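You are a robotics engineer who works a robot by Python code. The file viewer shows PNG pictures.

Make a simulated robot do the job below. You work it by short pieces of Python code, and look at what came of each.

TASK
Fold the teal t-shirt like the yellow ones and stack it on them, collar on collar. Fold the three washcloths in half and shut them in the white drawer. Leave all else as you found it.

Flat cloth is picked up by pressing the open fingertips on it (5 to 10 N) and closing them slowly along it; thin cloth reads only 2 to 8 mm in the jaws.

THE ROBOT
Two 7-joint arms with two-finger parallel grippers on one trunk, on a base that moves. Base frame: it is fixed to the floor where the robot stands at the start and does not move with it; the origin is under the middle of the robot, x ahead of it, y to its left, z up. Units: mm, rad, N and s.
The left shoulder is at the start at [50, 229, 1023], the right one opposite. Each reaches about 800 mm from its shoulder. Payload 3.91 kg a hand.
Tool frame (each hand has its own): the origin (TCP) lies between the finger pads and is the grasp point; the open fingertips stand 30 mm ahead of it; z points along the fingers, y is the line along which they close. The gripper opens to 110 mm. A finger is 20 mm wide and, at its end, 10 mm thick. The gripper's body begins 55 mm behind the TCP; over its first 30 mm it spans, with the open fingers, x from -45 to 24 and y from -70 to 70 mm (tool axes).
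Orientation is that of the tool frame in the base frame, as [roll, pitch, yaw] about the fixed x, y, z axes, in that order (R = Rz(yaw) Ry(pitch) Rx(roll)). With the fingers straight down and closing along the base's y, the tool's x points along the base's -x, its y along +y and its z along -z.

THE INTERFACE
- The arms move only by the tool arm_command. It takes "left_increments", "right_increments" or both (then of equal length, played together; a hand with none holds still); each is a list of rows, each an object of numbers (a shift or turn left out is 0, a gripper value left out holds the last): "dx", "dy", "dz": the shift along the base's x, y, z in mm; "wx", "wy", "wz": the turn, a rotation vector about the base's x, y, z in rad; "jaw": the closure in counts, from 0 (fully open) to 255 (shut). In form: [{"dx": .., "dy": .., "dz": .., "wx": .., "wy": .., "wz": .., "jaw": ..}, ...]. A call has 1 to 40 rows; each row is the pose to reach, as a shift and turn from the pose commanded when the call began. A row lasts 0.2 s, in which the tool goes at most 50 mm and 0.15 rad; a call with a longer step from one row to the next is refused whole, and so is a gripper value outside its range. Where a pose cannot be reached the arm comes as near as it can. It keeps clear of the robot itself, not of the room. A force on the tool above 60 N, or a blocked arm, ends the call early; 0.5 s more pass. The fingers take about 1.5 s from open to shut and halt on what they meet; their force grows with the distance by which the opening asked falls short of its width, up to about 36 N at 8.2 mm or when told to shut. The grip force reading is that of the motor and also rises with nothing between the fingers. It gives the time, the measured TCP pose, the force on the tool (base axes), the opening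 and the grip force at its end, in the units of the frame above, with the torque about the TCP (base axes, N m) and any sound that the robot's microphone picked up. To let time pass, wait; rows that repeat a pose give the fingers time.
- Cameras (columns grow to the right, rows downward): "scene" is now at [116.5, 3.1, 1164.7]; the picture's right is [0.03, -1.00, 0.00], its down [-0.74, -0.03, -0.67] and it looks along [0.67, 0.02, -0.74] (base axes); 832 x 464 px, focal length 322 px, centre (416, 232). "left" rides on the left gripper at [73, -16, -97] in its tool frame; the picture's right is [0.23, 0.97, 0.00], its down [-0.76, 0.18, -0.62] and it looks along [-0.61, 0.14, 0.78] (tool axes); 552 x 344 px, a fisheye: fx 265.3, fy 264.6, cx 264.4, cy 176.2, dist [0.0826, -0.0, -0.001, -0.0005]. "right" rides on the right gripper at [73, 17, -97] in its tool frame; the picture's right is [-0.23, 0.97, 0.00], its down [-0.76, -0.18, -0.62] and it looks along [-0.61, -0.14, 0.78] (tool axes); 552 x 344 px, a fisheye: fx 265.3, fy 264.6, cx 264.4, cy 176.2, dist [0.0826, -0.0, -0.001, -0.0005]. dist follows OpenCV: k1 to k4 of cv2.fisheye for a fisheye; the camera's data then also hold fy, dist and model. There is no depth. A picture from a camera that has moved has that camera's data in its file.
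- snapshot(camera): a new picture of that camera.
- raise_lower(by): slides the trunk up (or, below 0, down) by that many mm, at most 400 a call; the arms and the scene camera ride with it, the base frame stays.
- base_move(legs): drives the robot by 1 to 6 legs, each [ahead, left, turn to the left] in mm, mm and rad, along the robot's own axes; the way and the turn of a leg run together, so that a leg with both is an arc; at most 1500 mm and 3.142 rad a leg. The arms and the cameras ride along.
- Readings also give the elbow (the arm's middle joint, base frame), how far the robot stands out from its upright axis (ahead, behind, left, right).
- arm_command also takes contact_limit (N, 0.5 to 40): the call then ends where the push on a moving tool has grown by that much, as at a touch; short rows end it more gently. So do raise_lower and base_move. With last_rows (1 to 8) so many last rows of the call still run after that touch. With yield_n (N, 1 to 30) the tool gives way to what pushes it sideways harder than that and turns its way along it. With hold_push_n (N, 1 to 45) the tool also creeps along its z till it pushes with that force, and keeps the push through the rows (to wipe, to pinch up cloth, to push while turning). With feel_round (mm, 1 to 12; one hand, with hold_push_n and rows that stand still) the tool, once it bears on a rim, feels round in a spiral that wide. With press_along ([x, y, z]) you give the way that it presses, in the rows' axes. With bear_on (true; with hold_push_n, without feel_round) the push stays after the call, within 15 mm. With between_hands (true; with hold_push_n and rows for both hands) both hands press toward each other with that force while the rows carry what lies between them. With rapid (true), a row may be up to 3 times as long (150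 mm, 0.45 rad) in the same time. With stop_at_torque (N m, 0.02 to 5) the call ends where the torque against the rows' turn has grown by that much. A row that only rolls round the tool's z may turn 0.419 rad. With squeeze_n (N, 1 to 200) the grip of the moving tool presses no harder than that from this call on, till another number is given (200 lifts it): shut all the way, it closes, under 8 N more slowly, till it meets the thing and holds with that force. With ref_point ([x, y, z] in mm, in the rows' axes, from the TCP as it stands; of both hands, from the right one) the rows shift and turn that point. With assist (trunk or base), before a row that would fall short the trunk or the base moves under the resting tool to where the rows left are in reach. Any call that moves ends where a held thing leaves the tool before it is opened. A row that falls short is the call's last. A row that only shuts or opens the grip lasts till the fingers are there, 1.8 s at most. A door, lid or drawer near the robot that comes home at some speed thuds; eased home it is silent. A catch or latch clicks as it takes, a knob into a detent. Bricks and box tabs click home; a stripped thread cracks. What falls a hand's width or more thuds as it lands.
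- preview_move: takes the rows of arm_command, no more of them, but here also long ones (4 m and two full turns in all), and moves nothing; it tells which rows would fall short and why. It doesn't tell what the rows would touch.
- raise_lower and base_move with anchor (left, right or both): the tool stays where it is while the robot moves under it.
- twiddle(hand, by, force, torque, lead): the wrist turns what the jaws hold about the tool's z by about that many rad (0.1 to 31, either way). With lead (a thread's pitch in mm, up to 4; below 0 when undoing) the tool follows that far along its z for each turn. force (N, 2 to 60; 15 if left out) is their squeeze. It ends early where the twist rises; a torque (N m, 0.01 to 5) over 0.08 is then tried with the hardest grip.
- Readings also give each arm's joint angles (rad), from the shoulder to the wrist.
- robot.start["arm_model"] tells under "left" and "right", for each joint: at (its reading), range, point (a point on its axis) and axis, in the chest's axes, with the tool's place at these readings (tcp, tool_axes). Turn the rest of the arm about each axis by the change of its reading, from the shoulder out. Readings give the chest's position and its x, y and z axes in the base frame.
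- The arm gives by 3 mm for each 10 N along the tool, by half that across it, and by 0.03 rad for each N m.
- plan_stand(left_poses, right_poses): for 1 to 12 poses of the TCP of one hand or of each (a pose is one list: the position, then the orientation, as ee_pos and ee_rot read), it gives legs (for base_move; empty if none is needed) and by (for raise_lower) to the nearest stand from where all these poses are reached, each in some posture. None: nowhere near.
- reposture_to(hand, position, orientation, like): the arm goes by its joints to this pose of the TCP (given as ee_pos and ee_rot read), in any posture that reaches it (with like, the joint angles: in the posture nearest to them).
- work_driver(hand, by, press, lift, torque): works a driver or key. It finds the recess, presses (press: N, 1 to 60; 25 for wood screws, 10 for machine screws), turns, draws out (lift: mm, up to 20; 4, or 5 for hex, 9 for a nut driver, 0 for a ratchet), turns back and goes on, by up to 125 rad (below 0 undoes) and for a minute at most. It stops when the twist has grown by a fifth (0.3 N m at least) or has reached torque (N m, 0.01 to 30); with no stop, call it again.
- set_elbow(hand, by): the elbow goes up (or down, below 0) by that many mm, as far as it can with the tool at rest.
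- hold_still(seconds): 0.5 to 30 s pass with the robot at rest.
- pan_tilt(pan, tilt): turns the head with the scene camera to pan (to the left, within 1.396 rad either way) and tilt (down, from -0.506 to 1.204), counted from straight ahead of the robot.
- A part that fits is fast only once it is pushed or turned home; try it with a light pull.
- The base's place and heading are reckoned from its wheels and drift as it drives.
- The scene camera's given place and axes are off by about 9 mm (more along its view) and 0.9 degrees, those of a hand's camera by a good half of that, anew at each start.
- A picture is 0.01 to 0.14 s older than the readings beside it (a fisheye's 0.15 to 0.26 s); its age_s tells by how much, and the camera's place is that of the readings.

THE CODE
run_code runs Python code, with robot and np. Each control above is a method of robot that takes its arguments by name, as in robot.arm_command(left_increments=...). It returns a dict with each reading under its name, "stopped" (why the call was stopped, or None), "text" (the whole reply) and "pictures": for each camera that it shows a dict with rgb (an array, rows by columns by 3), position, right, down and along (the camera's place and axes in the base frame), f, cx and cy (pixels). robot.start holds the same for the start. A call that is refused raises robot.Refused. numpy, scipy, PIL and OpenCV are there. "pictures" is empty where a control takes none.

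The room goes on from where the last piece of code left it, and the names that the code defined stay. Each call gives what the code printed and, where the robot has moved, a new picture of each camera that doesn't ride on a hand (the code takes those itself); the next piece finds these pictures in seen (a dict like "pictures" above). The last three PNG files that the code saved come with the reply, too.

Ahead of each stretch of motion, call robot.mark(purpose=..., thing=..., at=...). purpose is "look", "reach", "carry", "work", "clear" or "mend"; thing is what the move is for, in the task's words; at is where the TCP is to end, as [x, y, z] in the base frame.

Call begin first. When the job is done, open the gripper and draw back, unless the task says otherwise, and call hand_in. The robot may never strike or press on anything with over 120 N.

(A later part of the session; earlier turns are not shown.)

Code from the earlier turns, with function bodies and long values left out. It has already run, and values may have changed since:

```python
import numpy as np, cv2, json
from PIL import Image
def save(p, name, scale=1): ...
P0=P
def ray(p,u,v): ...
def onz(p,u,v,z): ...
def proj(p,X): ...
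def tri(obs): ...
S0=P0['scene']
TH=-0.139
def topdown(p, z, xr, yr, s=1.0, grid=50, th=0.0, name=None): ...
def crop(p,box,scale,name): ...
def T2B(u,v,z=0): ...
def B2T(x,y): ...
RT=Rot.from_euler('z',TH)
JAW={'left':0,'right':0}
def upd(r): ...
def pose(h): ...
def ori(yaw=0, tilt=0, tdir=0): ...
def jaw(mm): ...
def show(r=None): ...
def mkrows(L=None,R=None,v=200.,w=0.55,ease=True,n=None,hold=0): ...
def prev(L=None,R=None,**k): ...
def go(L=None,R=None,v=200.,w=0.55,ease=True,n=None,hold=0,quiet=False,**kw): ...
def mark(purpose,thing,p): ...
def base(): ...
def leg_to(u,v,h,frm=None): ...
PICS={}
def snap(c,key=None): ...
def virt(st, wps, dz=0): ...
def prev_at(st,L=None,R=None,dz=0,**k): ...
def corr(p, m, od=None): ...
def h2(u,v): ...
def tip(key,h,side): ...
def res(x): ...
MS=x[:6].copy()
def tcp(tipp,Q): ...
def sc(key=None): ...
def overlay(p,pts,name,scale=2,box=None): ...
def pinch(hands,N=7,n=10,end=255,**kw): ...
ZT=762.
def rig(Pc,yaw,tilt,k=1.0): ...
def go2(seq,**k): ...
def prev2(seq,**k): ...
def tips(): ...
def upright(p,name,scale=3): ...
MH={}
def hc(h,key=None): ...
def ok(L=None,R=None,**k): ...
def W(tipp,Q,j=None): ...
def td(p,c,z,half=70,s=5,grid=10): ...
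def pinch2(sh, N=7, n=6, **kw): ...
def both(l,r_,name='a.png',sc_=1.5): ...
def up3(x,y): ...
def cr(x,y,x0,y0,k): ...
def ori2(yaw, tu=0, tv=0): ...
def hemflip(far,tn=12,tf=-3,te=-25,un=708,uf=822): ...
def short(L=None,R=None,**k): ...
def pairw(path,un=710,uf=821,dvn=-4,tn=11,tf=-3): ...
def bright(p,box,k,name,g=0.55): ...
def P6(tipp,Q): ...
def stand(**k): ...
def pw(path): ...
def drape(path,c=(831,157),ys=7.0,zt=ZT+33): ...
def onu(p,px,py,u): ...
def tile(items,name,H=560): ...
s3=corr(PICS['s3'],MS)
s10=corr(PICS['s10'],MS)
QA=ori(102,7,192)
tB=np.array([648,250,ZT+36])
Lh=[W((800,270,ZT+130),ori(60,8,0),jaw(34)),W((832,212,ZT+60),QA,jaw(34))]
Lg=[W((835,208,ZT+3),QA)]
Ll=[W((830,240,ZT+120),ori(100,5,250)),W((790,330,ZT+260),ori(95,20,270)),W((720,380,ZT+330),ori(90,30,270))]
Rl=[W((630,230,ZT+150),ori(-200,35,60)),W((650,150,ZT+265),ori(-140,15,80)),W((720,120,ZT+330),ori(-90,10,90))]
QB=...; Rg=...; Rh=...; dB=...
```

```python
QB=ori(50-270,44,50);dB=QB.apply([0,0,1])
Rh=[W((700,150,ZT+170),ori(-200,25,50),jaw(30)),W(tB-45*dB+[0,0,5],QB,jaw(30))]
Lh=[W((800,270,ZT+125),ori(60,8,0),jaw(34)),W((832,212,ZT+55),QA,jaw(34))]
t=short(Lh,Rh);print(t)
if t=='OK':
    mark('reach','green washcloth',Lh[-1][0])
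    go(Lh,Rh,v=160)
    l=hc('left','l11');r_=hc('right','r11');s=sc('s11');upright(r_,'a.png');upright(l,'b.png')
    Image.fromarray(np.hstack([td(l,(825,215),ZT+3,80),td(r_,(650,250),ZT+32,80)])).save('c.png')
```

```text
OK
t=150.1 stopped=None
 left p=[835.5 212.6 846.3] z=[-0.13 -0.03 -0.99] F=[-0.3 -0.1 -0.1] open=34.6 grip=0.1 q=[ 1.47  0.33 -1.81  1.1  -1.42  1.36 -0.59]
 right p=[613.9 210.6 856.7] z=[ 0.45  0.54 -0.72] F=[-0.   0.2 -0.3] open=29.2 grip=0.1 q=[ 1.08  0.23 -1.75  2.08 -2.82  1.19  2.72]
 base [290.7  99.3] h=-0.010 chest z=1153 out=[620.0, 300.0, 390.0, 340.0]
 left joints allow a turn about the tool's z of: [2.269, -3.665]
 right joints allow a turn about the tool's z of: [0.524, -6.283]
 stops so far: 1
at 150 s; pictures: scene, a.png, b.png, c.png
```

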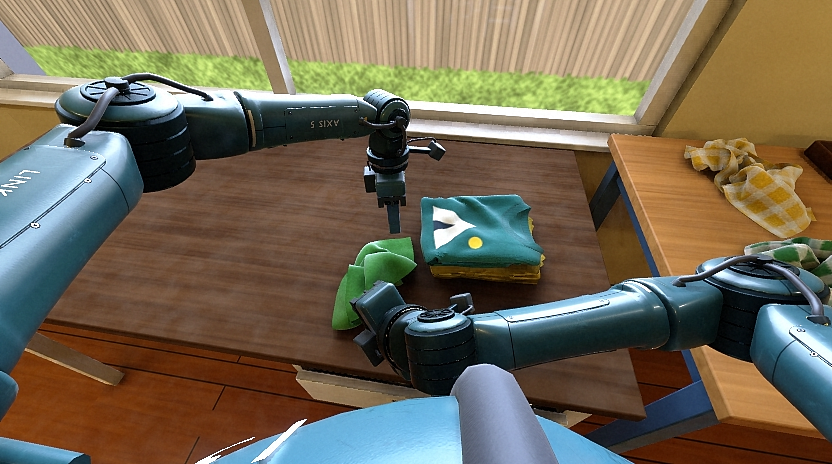

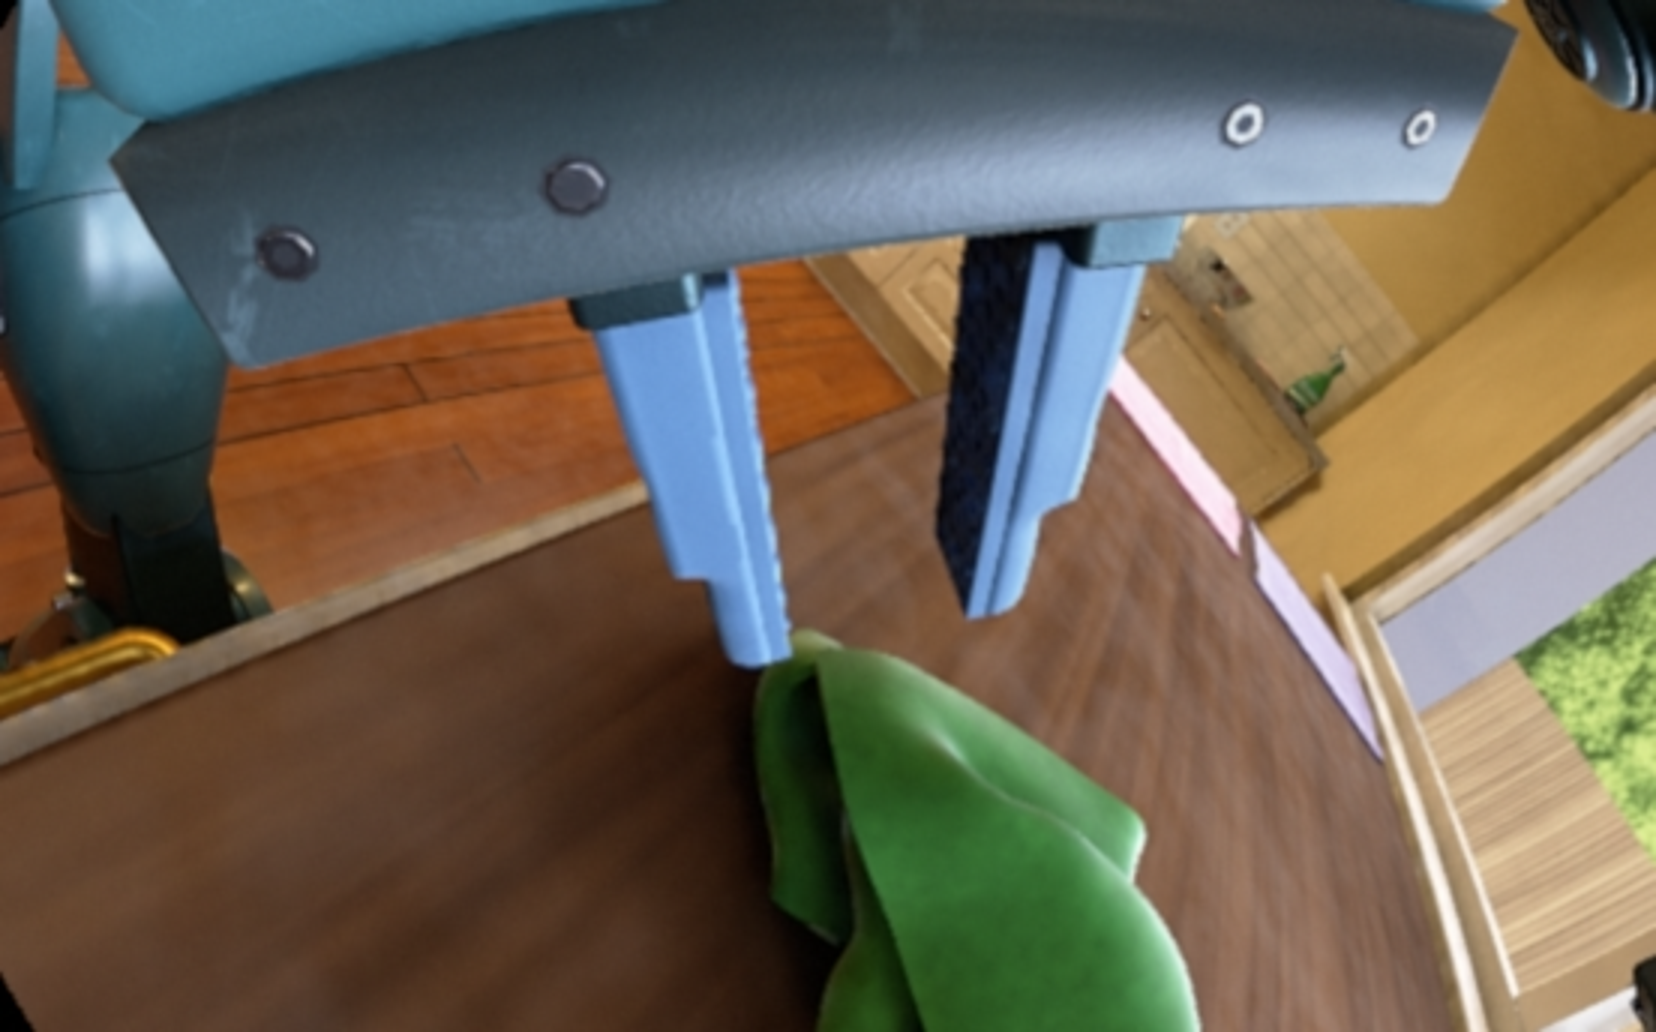

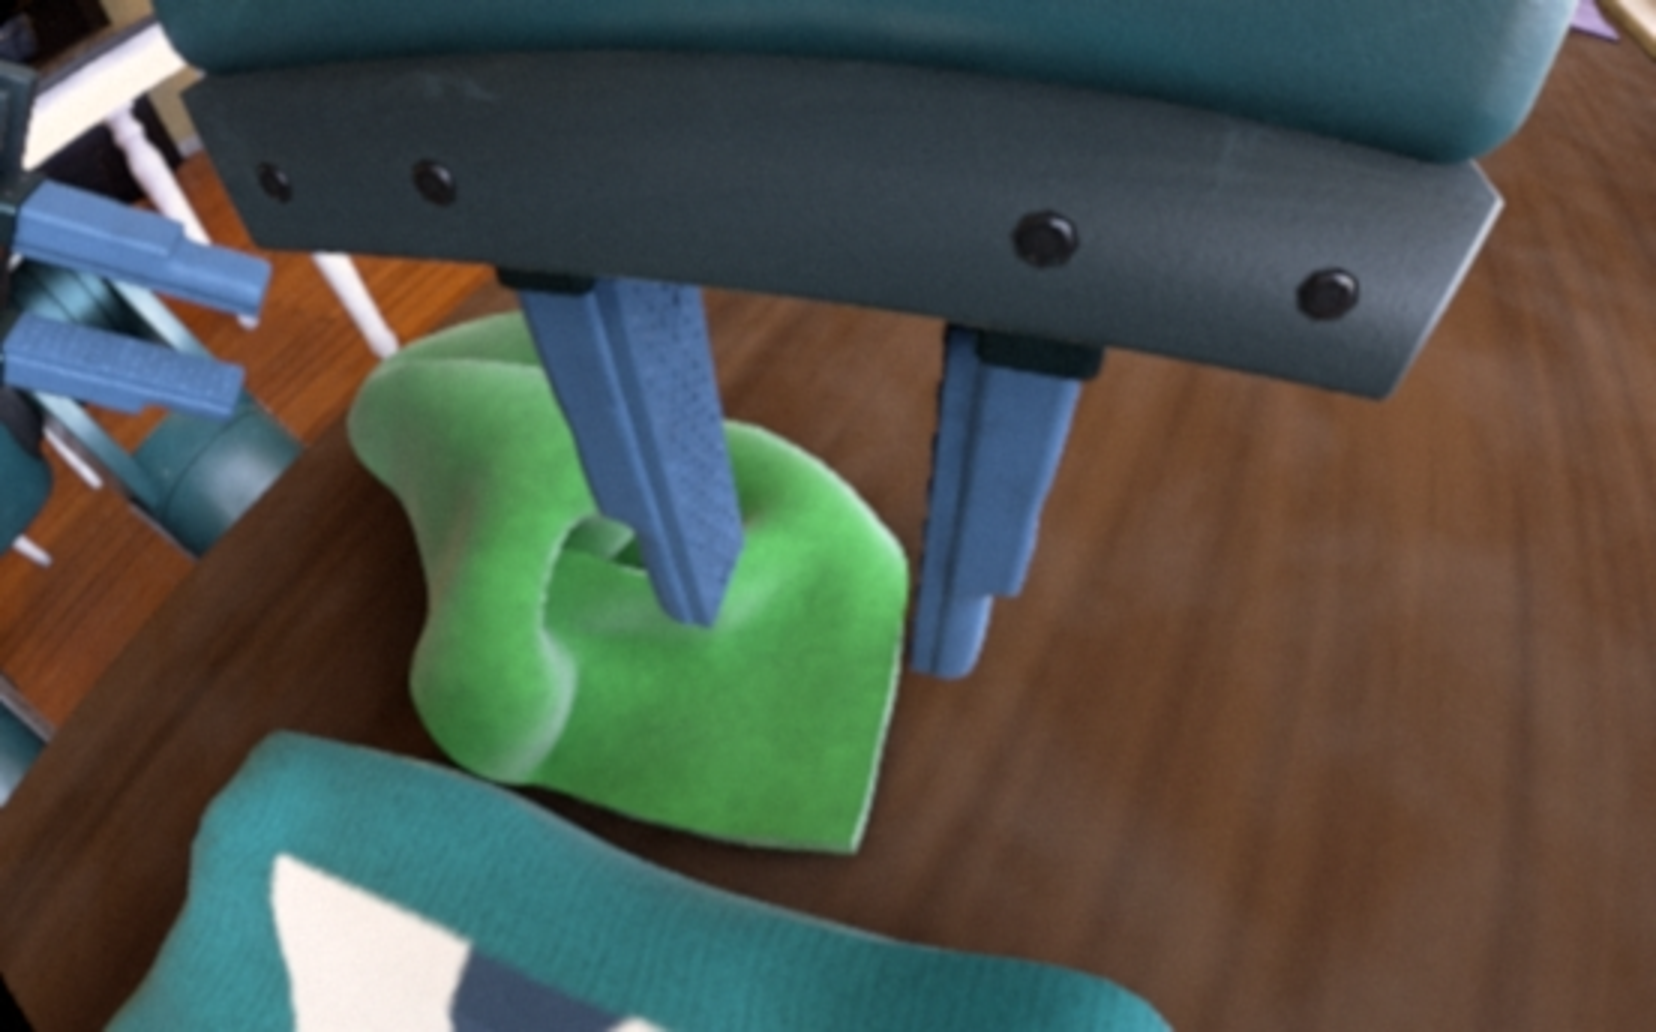

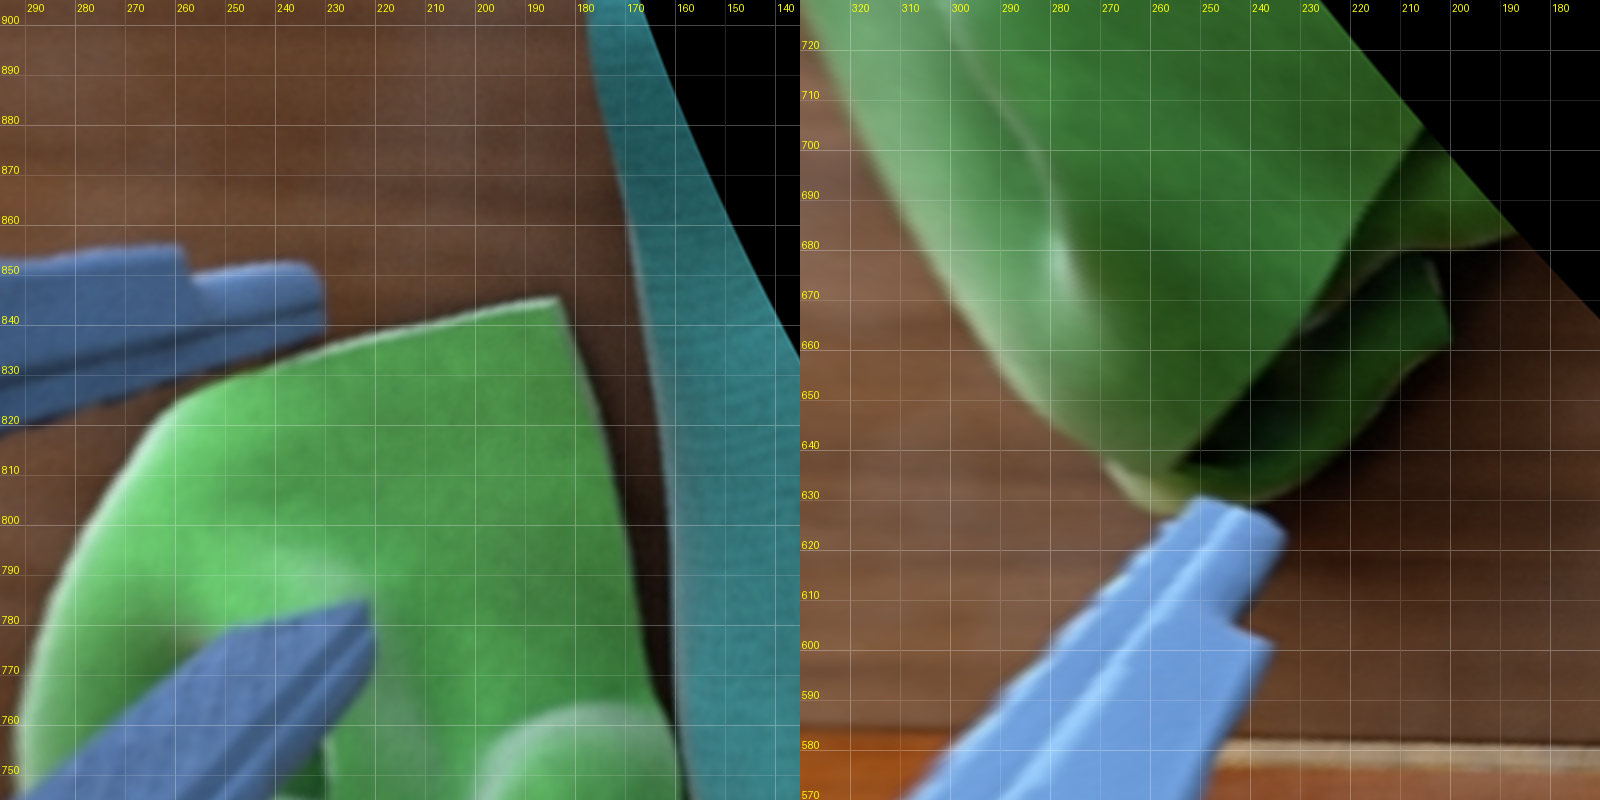

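```python
def t10(x,y): return cr(x-1062,y,325,230,6.364)
curve=np.array([t10(*q) for q in [(1222,592),(1290,562),(1350,525),(1390,478),(1420,425),(1500,345),(1570,285)]])
cc=np.vstack([np.linspace(curve[i],curve[i+1],30) for i in range(len(curve)-1)])
for q in [(817,658),(828,715),(842,785),(865,865)]:
    best=min((tri([(r_,*up3(*q)),(s10,*c)]) for c in cc),key=lambda t:t[1][0]);print(q,RT.inv().apply(best[0])-[0,0,ZT],best[1])
X,e=tri([(r_,*up3(817,658)),(s10,349.7,322.6)]);print('B',RT.inv().apply(X)-[0,0,ZT],e)
X,e=tri([(r_,*up3(817,658)),(s3,612.6,357.9)]);print('B',RT.inv().apply(X)-[0,0,ZT],e)
X,e=tri([(l,*up3(857,851)),(s10,409.4,237)]);print('A',RT.inv().apply(X)-[0,0,ZT],e)
```

```text
(817, 658) [633.6 236.9  47.5] [0.0, 0.0]
(828, 715) [643.  225.5  49.3] [0.0, 0.0]
(842, 785) [655.3 220.8  44.7] [0.0, 0.0]
(865, 865) [671.1 217.2  38.9] [0.1, 0.1]
B [633.5 258.3  29.9] [2.4, 2.4]
B [633.  258.8  30.2] [2.6, 2.6]
A [846.2 187.2   4.3] [3.5, 3.5]
at 150 s; pictures: none, as the robot has not moved
```

```python
curve=np.array([cr(*q,525,220,4.375) for q in [(385,605),(420,580),(450,552),(470,510),(466,440),(432,345)]])
cc=np.vstack([np.linspace(curve[i],curve[i+1],30) for i in range(len(curve)-1)])
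for q in [(817,658),(828,715),(842,785),(865,865)]:
    best=min((tri([(r_,*up3(*q)),(s3,*c)]) for c in cc),key=lambda t:t[1][0]);print(q,RT.inv().apply(best[0])-[0,0,ZT],best[1])
for q in [(1222,592),(1290,562),(1350,525),(1390,478),(1420,425)]:
    best=min((tri([(s10,*t10(*q)),(s3,*c)]) for c in cc),key=lambda t:t[1][0]);print(q,RT.inv().apply(best[0])-[0,0,ZT],best[1])
```

```text
(817, 658) [634.7 249.4  38.1] [0.0, 0.0]
(828, 715) [644.8 236.2  40.8] [0.0, 0.0]
(842, 785) [657.1 227.2  39.1] [0.1, 0.1]
(865, 865) [672.1 219.5  36.6] [0.0, 0.0]
(1222, 592) [631.1 257.3  29.6] [0.0, 0.0]
(1290, 562) [639.4 240.8  33.9] [0.1, 0.1]
(1350, 525) [651.4 227.6  34.8] [0.1, 0.1]
(1390, 478) [666.2 220.2  34.3] [0.0, 0.0]
(1420, 425) [683.1 215.7  33.9] [0.1, 0.1]
at 150 s; pictures: none, as the robot has not moved
```

```python
QA=ori(102,9,192)
tB=np.array([654,250,ZT+30])
Lg=[W((834,197,ZT+28),QA),W((833.7,196,ZT+8),QA)];Rg=[W(tB-24*dB,QB),W(tB,QB)]
t=short(Lg,Rg);print(t)
if t=='OK':
    mark('reach','green washcloth',Lg[-1][0])
    go(Lg,Rg,v=50,ease=False)
    l=hc('left');r_=hc('right');upright(r_,'a.png');upright(l,'b.png')
```

```text
OK
t=151.8 stopped=None
 left p=[838.8 197.1 799.7] z=[-0.15 -0.03 -0.99] F=[-0.1 -0.  -0.2] open=34.6 grip=0.0 q=[ 1.38  0.23 -1.82  0.94 -1.42  1.31 -0.67]
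 right p=[641.2 233.9 813.6] z=[ 0.45  0.53 -0.72] F=[-0.1 -0.1 -0.2] open=29.2 grip=0.0 q=[ 1.03  0.16 -1.78  1.86 -2.84  1.05  2.69]
 base [290.7  99.3] h=-0.010 chest z=1154 out=[630.0, 300.0, 360.0, 320.0]
 left joints allow a turn about the tool's z of: [2.269, -3.665]
 right joints allow a turn about the tool's z of: [0.349, -6.283]
 stops so far: 1
at 152 s; pictures: scene, a.png, b.png
```

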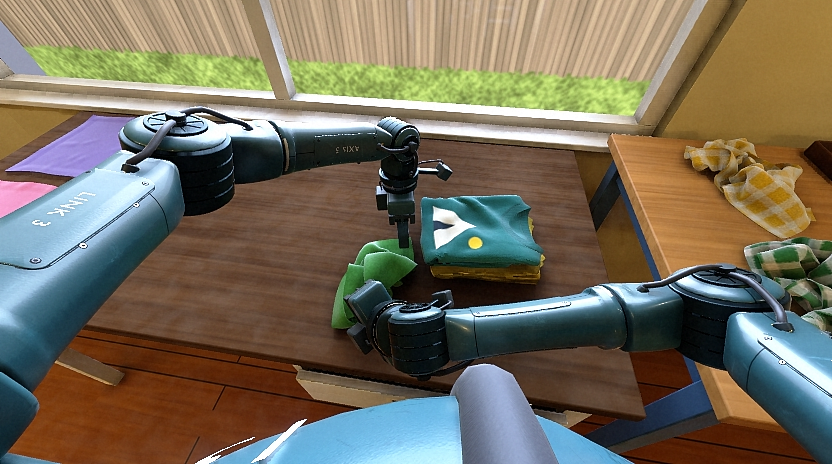

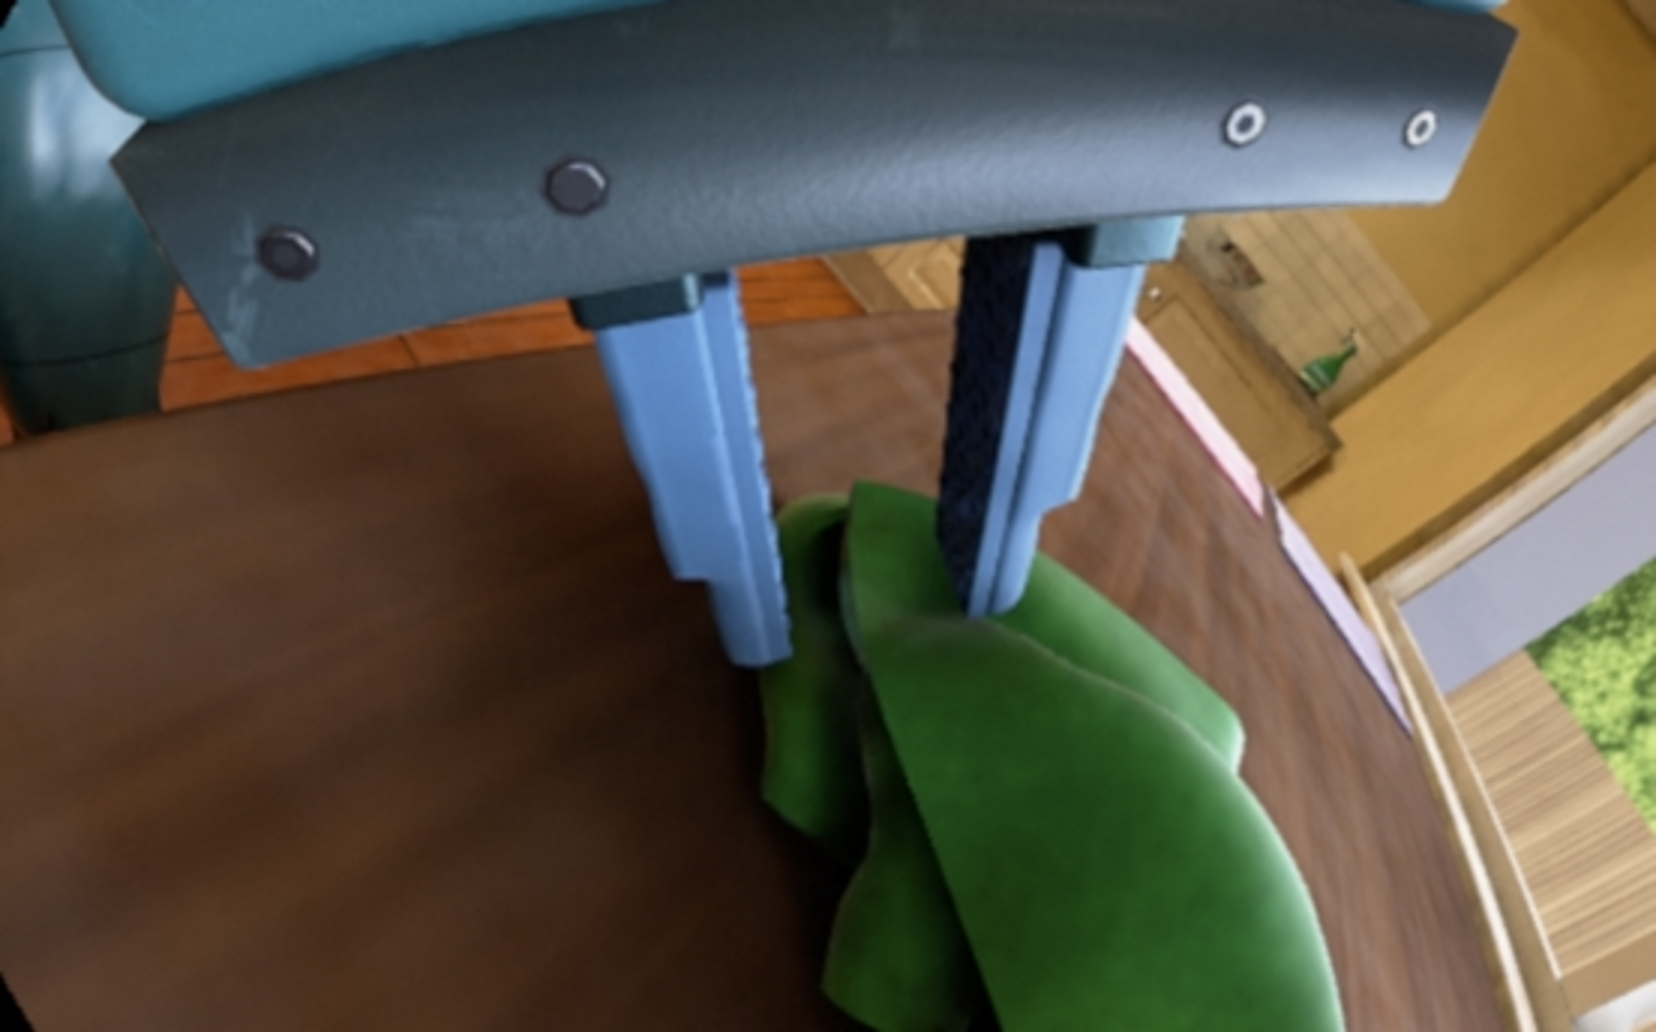

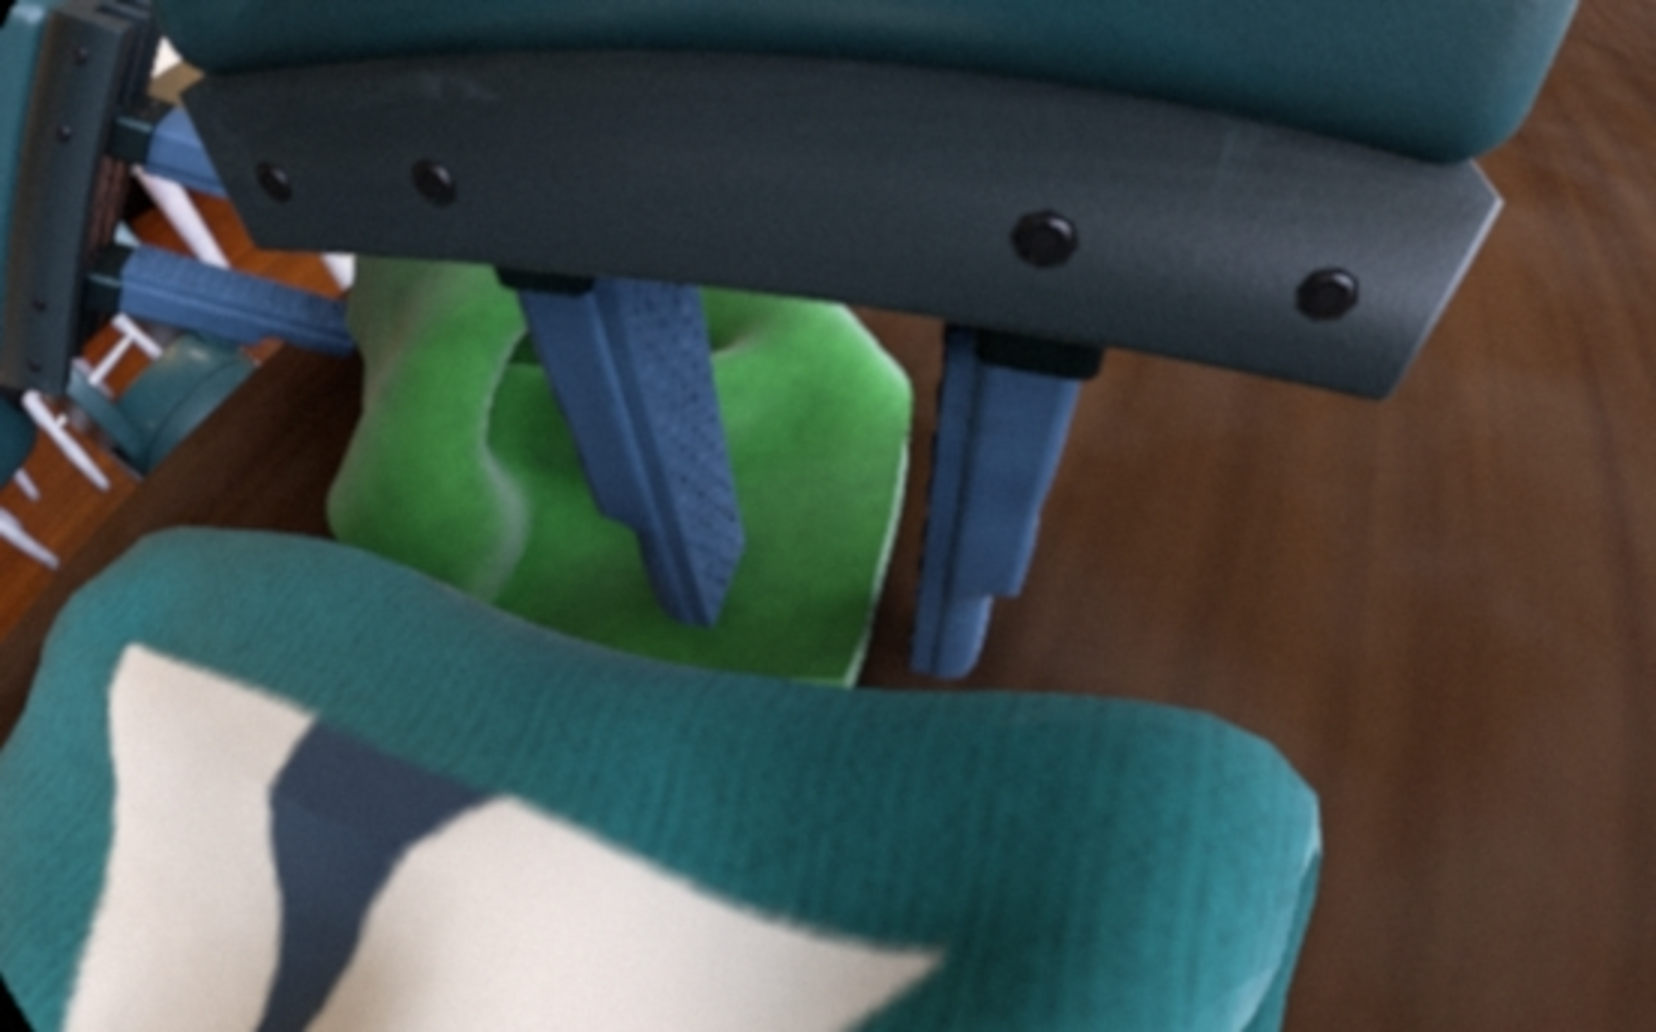

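```python
a,b=tips();upv=np.array([np.cos(np.radians(44))*0.643,np.cos(np.radians(44))*0.766,np.sin(np.radians(44))])
mark('work','green washcloth',tcp(b+6*upv,QB))
o=mkrows(None,[W(b+6*upv-2*dB,QB,jaw(12))],n=3,ease=False)
o['right_increments']+=[dict(o['right_increments'][-1],jaw=255)]
r=upd(robot.arm_command(**o));JAW['right']=255
pinch2({'left':(-12,-2.6)},n=5,N=7)
l=hc('left');r_=hc('right');upright(r_,'a.png');upright(l,'b.png')
```

```text
t=156.2 stopped=None
 left p=[827.9 194.4 793.1] z=[-0.15 -0.03 -0.99] F=[1.7 1.  6.1] open=4.8 grip=6.5 q=[ 1.37  0.26 -1.83  1.   -1.44  1.29 -0.62]
 right p=[642.8 236.1 818.8] z=[ 0.45  0.53 -0.72] F=[ 0.1 -0.1 -0.3] open=2.6 grip=36.2 q=[ 1.04  0.16 -1.77  1.86 -2.83  1.05  2.69]
 base [290.7  99.3] h=-0.010 chest z=1154 out=[620.0, 300.0, 360.0, 310.0]
 left joints allow a turn about the tool's z of: [2.269, -3.665]
 stops so far: 1
at 156 s; pictures: scene, a.png, b.png
```

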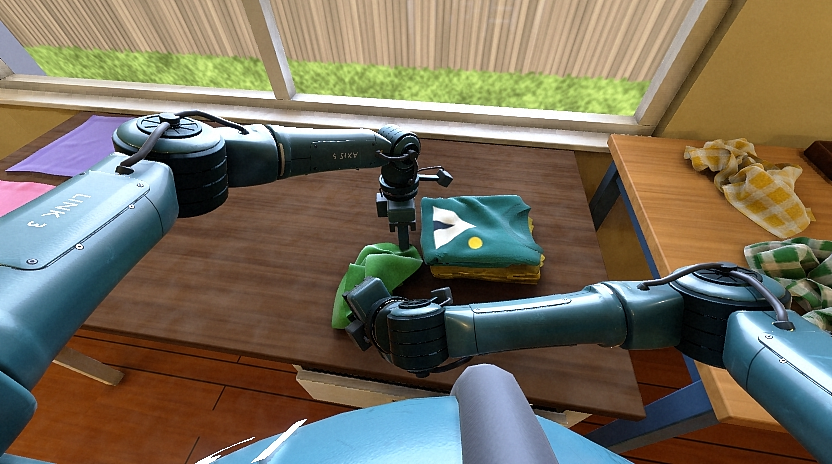

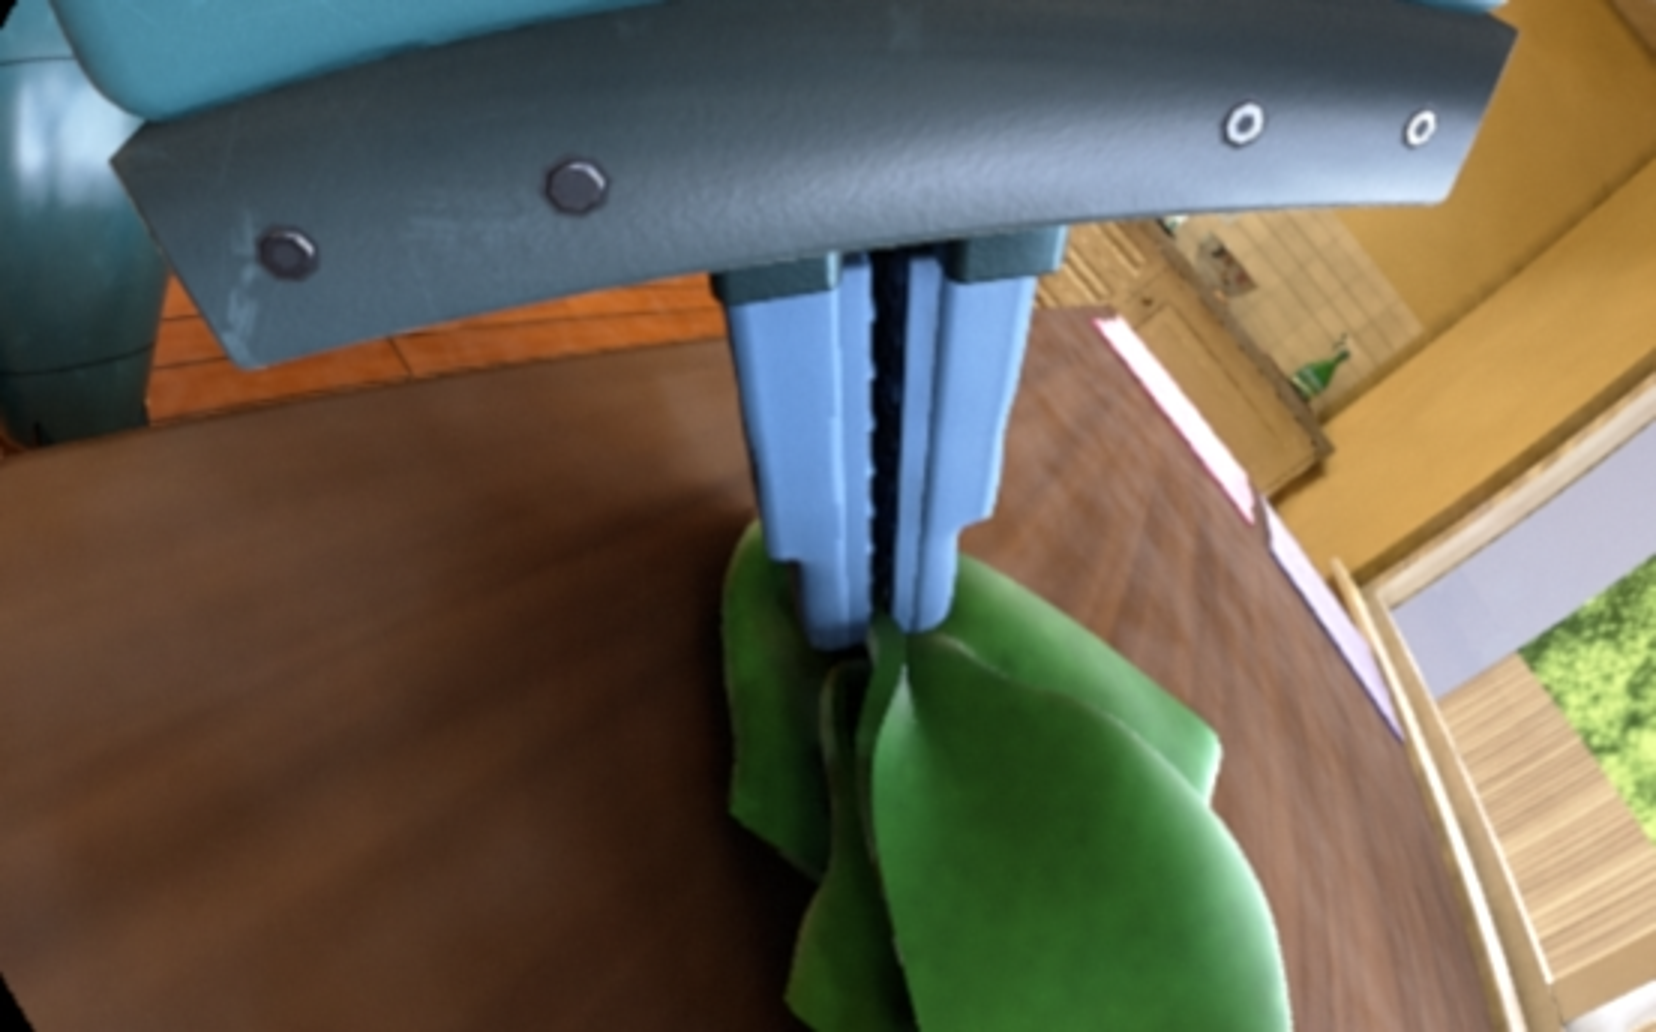

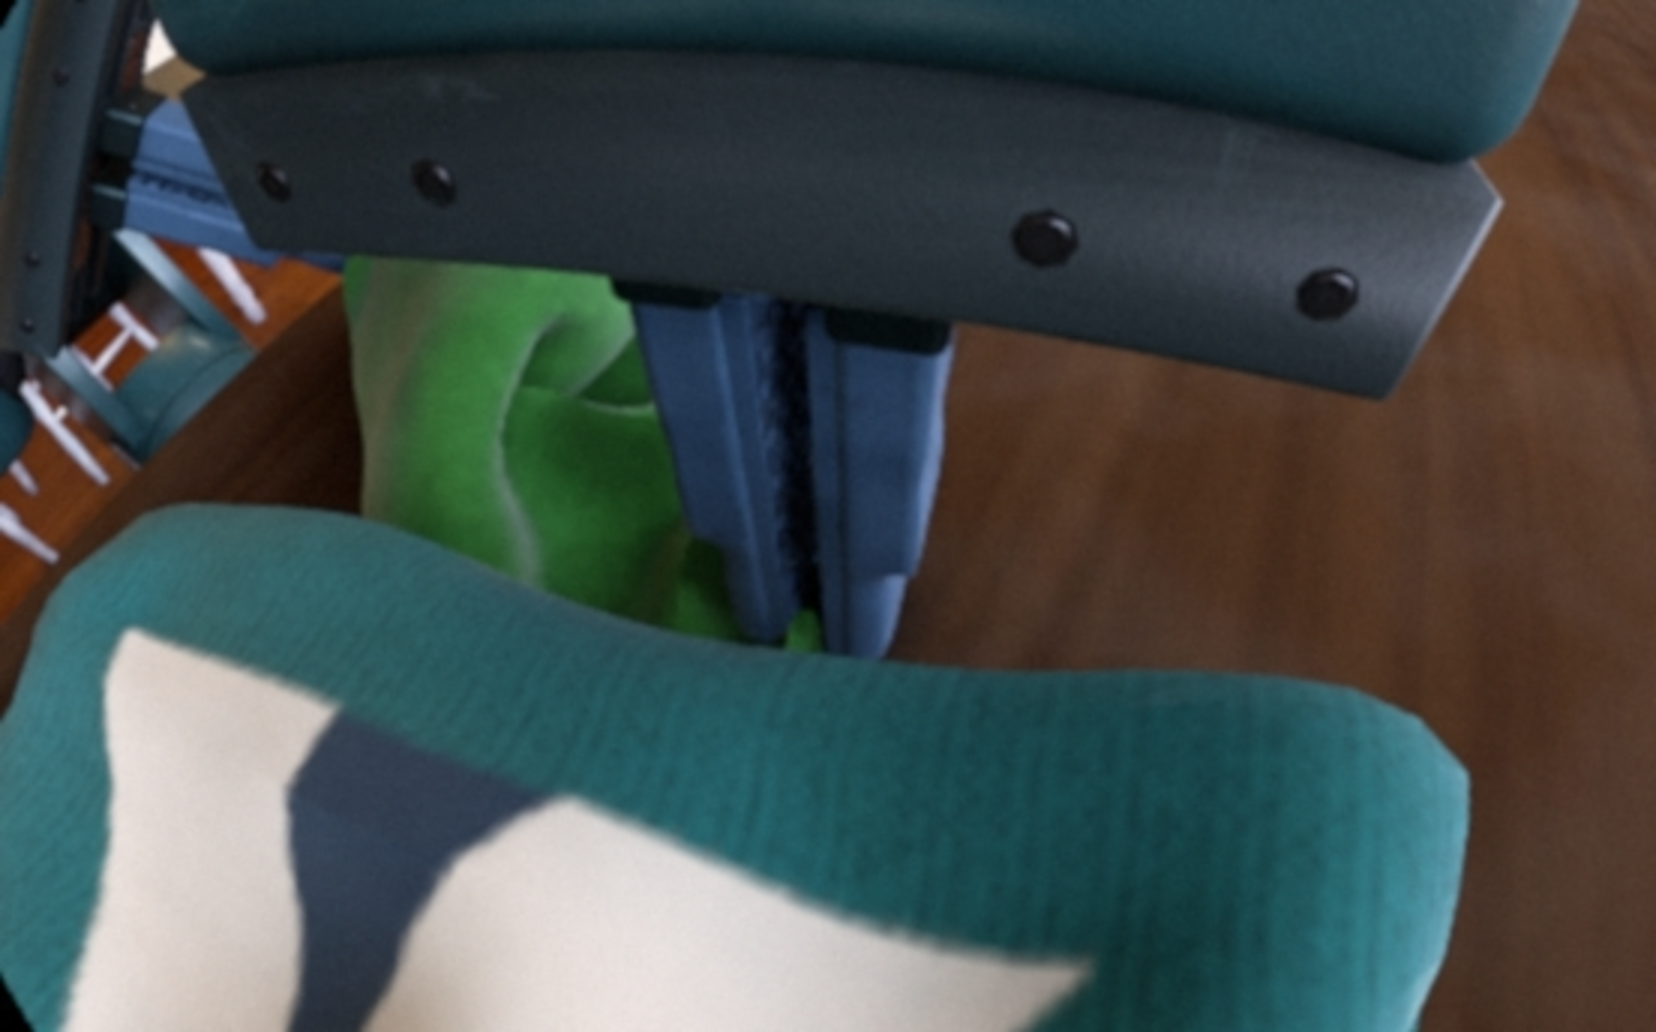

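```python
a,b=tips();print(a,b)
Ll=[W(a+[0,4,22],QA),W((822,265,ZT+115),ori(100,8,240)),W((790,375,ZT+245),ori(95,22,270)),W((715,420,ZT+325),ori(90,32,270))]
Rl=[W(b+[-6,-2,22],QB),W((622,240,ZT+135),ori(-200,33,60)),W((640,215,ZT+250),ori(-140,15,80)),W((715,198,ZT+325),ori(-90,12,90))]
t=short(Ll,Rl);print(t)
if t=='OK':
    mark('work','green washcloth',Ll[-1][0])
    go(Ll,Rl,v=120,w=0.5)
    s=sc();l=hc('left');r_=hc('right');both(l,r_);save(s,'b.png',2)
```

```text
[823.5 193.3 763.4] [656.1 252.2 797.3]
OK
t=162.3 stopped=None
 left p=[ 713.7  435.8 1108.8] z=[-0.   -0.53 -0.85] F=[-0.  -0.4 -0.4] open=4.2 grip=5.0 q=[ 1.75  1.32 -1.42  1.67 -0.97  1.66 -1.08]
 right p=[ 715.3  192.  1115.9] z=[ 0.    0.21 -0.98] F=[-0.2  0.4 -0.6] open=2.4 grip=36.0 q=[ 1.77  0.05 -1.34  1.4  -1.37  1.63 -0.18]
 base [290.7  99.3] h=-0.010 chest z=1154 out=[480.0, 300.0, 580.0, 300.0]
 left joints allow a turn about the tool's z of: [1.92, -4.189]
 right joints allow a turn about the tool's z of: [4.014, -2.793]
 stops so far: 1
at 164 s; pictures: scene, a.png, b.png
```

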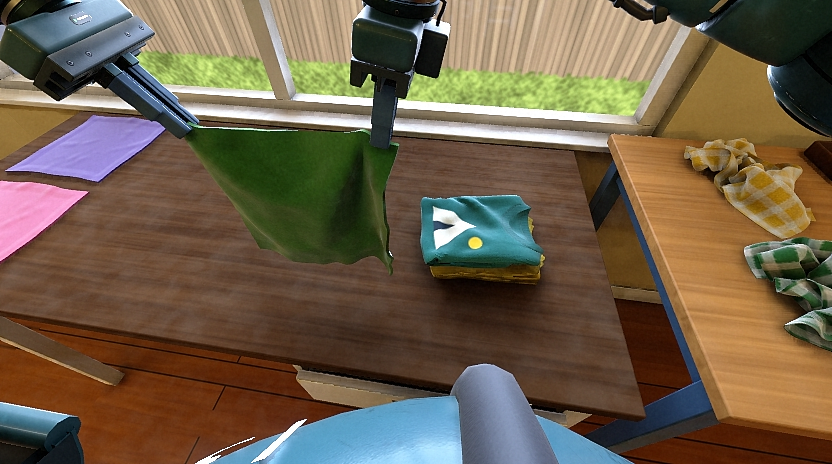

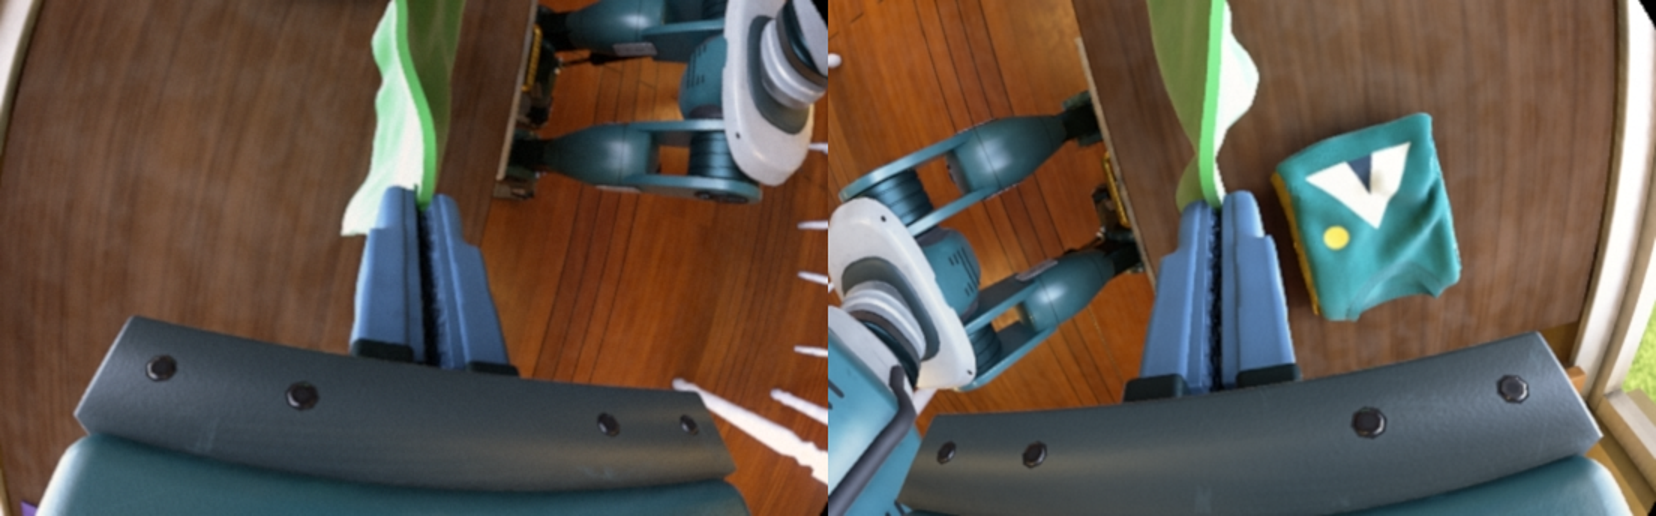

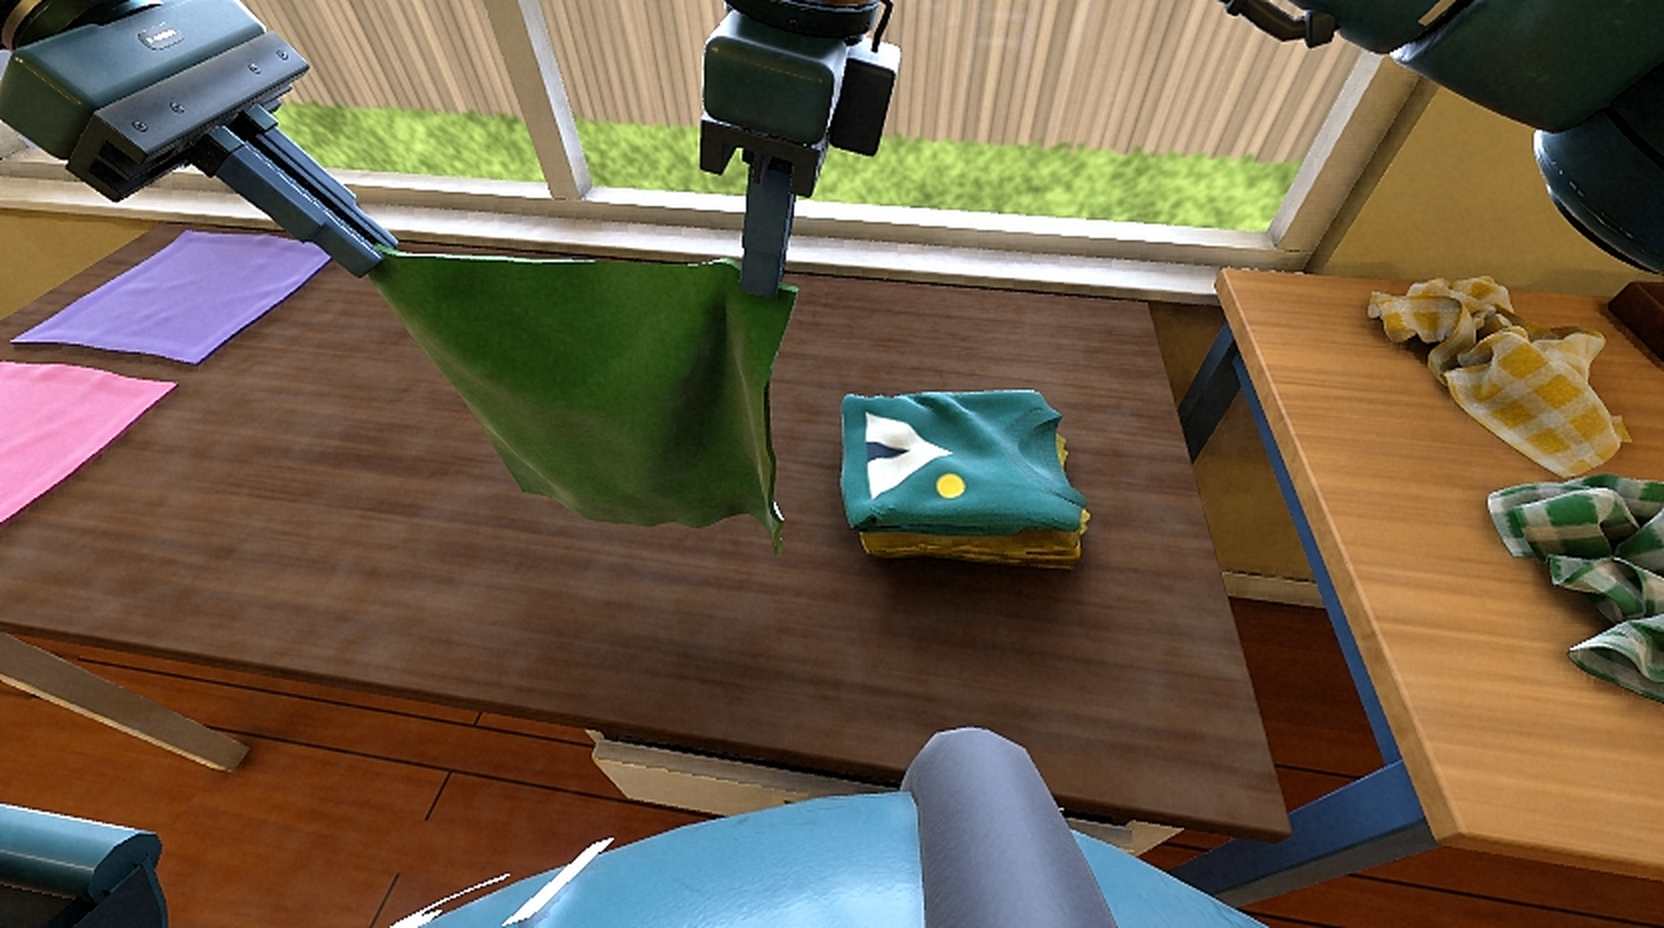

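```python
c0=corr(S0,MS);l0=corr(P0['left'],MH['left']);r0=corr(P0['right'],MH['right'])
for n,o in {'postL':[(c0,755,470),(l0,380,236),(r0,979,286)],'postR':[(c0,861,486),(l0,217,186)],'barL':[(c0,751,494),(l0,385,188),(r0,995,232)],'barR':[(c0,856,510),(l0,222,139),(r0,832,232)],
 'topL':[(c0,596,397),(l0,622,390)],'botL':[(c0,623,478),(l0,603,279)],'botR':[(c0,1017,535),(r0,499,264)]}.items():
    X,e=tri([(p,*h2(u,v)) for p,u,v in o]);print(n,RT.inv().apply(X),e)
for k,p,pts in(('s0',c0,[(940,405),(1165,425),(1107,132)]),('s10',s10,[(600,700),(1293,832),(1148,301)])):
    print(k,[B2T(*onz(p,*h2(*q),ZT)[:2]) for q in pts])
def gl(path,vc=600,sep=232):
    return [W((u,vc+sep/2,ZT+z+dl),ori2(90,tu,-tv)) for u,z,tu,tv,dl in path],[W((u,vc-sep/2,ZT+z),ori2(-90,tu,tv*0.4)) for u,z,tu,tv,dl in path]
gA=[(860,330,15,30,6),(1005,300,28,28,6)]
gB=[(995,268,28,28,6),(910,235,25,26,6),(790,130,22,24,5),(700,42,20,22,4),(668,17,20,20,3)]
L,R=gl(gA+gB);st=(300,600,0)
print(short(virt(st,L),virt(st,R)))
```

```text
postL [536.3 176.  666.3] [1.7, 1.2, 2.8]
postR [537.4  66.6 658. ] [0.1, 0.1]
barL [503.7 172.1 667.1] [1.4, 0.4, 1.4]
barR [503.5  69.2 664. ] [2.9, 1.2, 2.4]
topL [541.4 328.6 737.4] [0.4, 0.4]
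botL [540.6 332.4 616.8] [0.4, 0.4]
botR [536.5 -94.6 614.1] [2.7, 2.7]
s0 [array([556.3,   0.2]), array([ 562.1, -193.7]), array([1205.4, -213.4])]
s10 [array([587. , 334.9]), array([ 560.5, -196.2]), array([1218.3, -212.8])]
OK
at 165 s; pictures: scene
```

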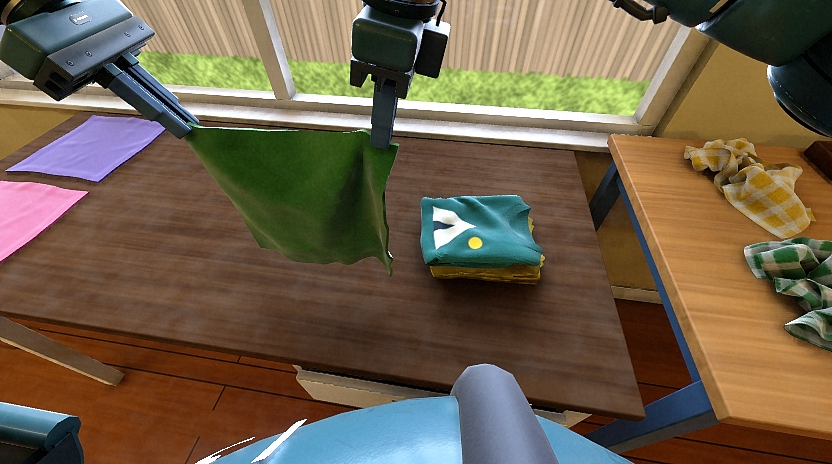

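```python
L,R=gl(gA)
mark('work','green washcloth',L[-1][0])
r=upd(robot.base_move(legs=[leg_to(300,590,0)]));show(r)
if r['stopped'] is None and ok(L,R):
    go(L,R,v=170)
    s=sc();l=hc('left');r_=hc('right');both(l,r_);crop(s,(280,20,600,280),4,'b.png')
```

```text
t=170.1 stopped=None
 left p=[ 719.9  945.7 1108.1] z=[ 0.   -0.53 -0.85] F=[-0.2  0.1 -0.3] open=4.2 grip=4.8 q=[ 1.75  1.32 -1.42  1.67 -0.97  1.65 -1.08]
 right p=[ 724.4  701.9 1115.8] z=[-0.    0.21 -0.98] F=[ 0.1  0.2 -0.3] open=2.4 grip=36.2 q=[ 1.77  0.05 -1.34  1.4  -1.37  1.63 -0.18]
 base [304.9 607. ] h=-0.002 chest z=1154 out=[480.0, 300.0, 580.0, 300.0]
 stops so far: 1
t=174.3 stopped=None
 left p=[ 991.4  727.2 1091.4] z=[ 0.47 -0.42 -0.78] F=[ 0.2 -0.4 -0.5] open=4.2 grip=4.3 q=[ 1.7   0.43 -1.51  0.98 -1.42  1.06 -0.91]
 right p=[ 991.1  477.7 1088.1] z=[ 0.47  0.17 -0.87] F=[ 0.2  0.2 -0.3] open=2.4 grip=35.9 q=[ 1.67  0.32 -1.38  0.93 -1.76  1.3  -0.92]
 base [305.  606.7] h=-0.002 chest z=1153 out=[720.0, 300.0, 410.0, 380.0]
 left joints allow a turn about the tool's z of: [2.094, -4.014]
 right joints allow a turn about the tool's z of: [4.014, -2.094]
 stops so far: 1
at 176 s; pictures: scene, a.png, b.png
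```

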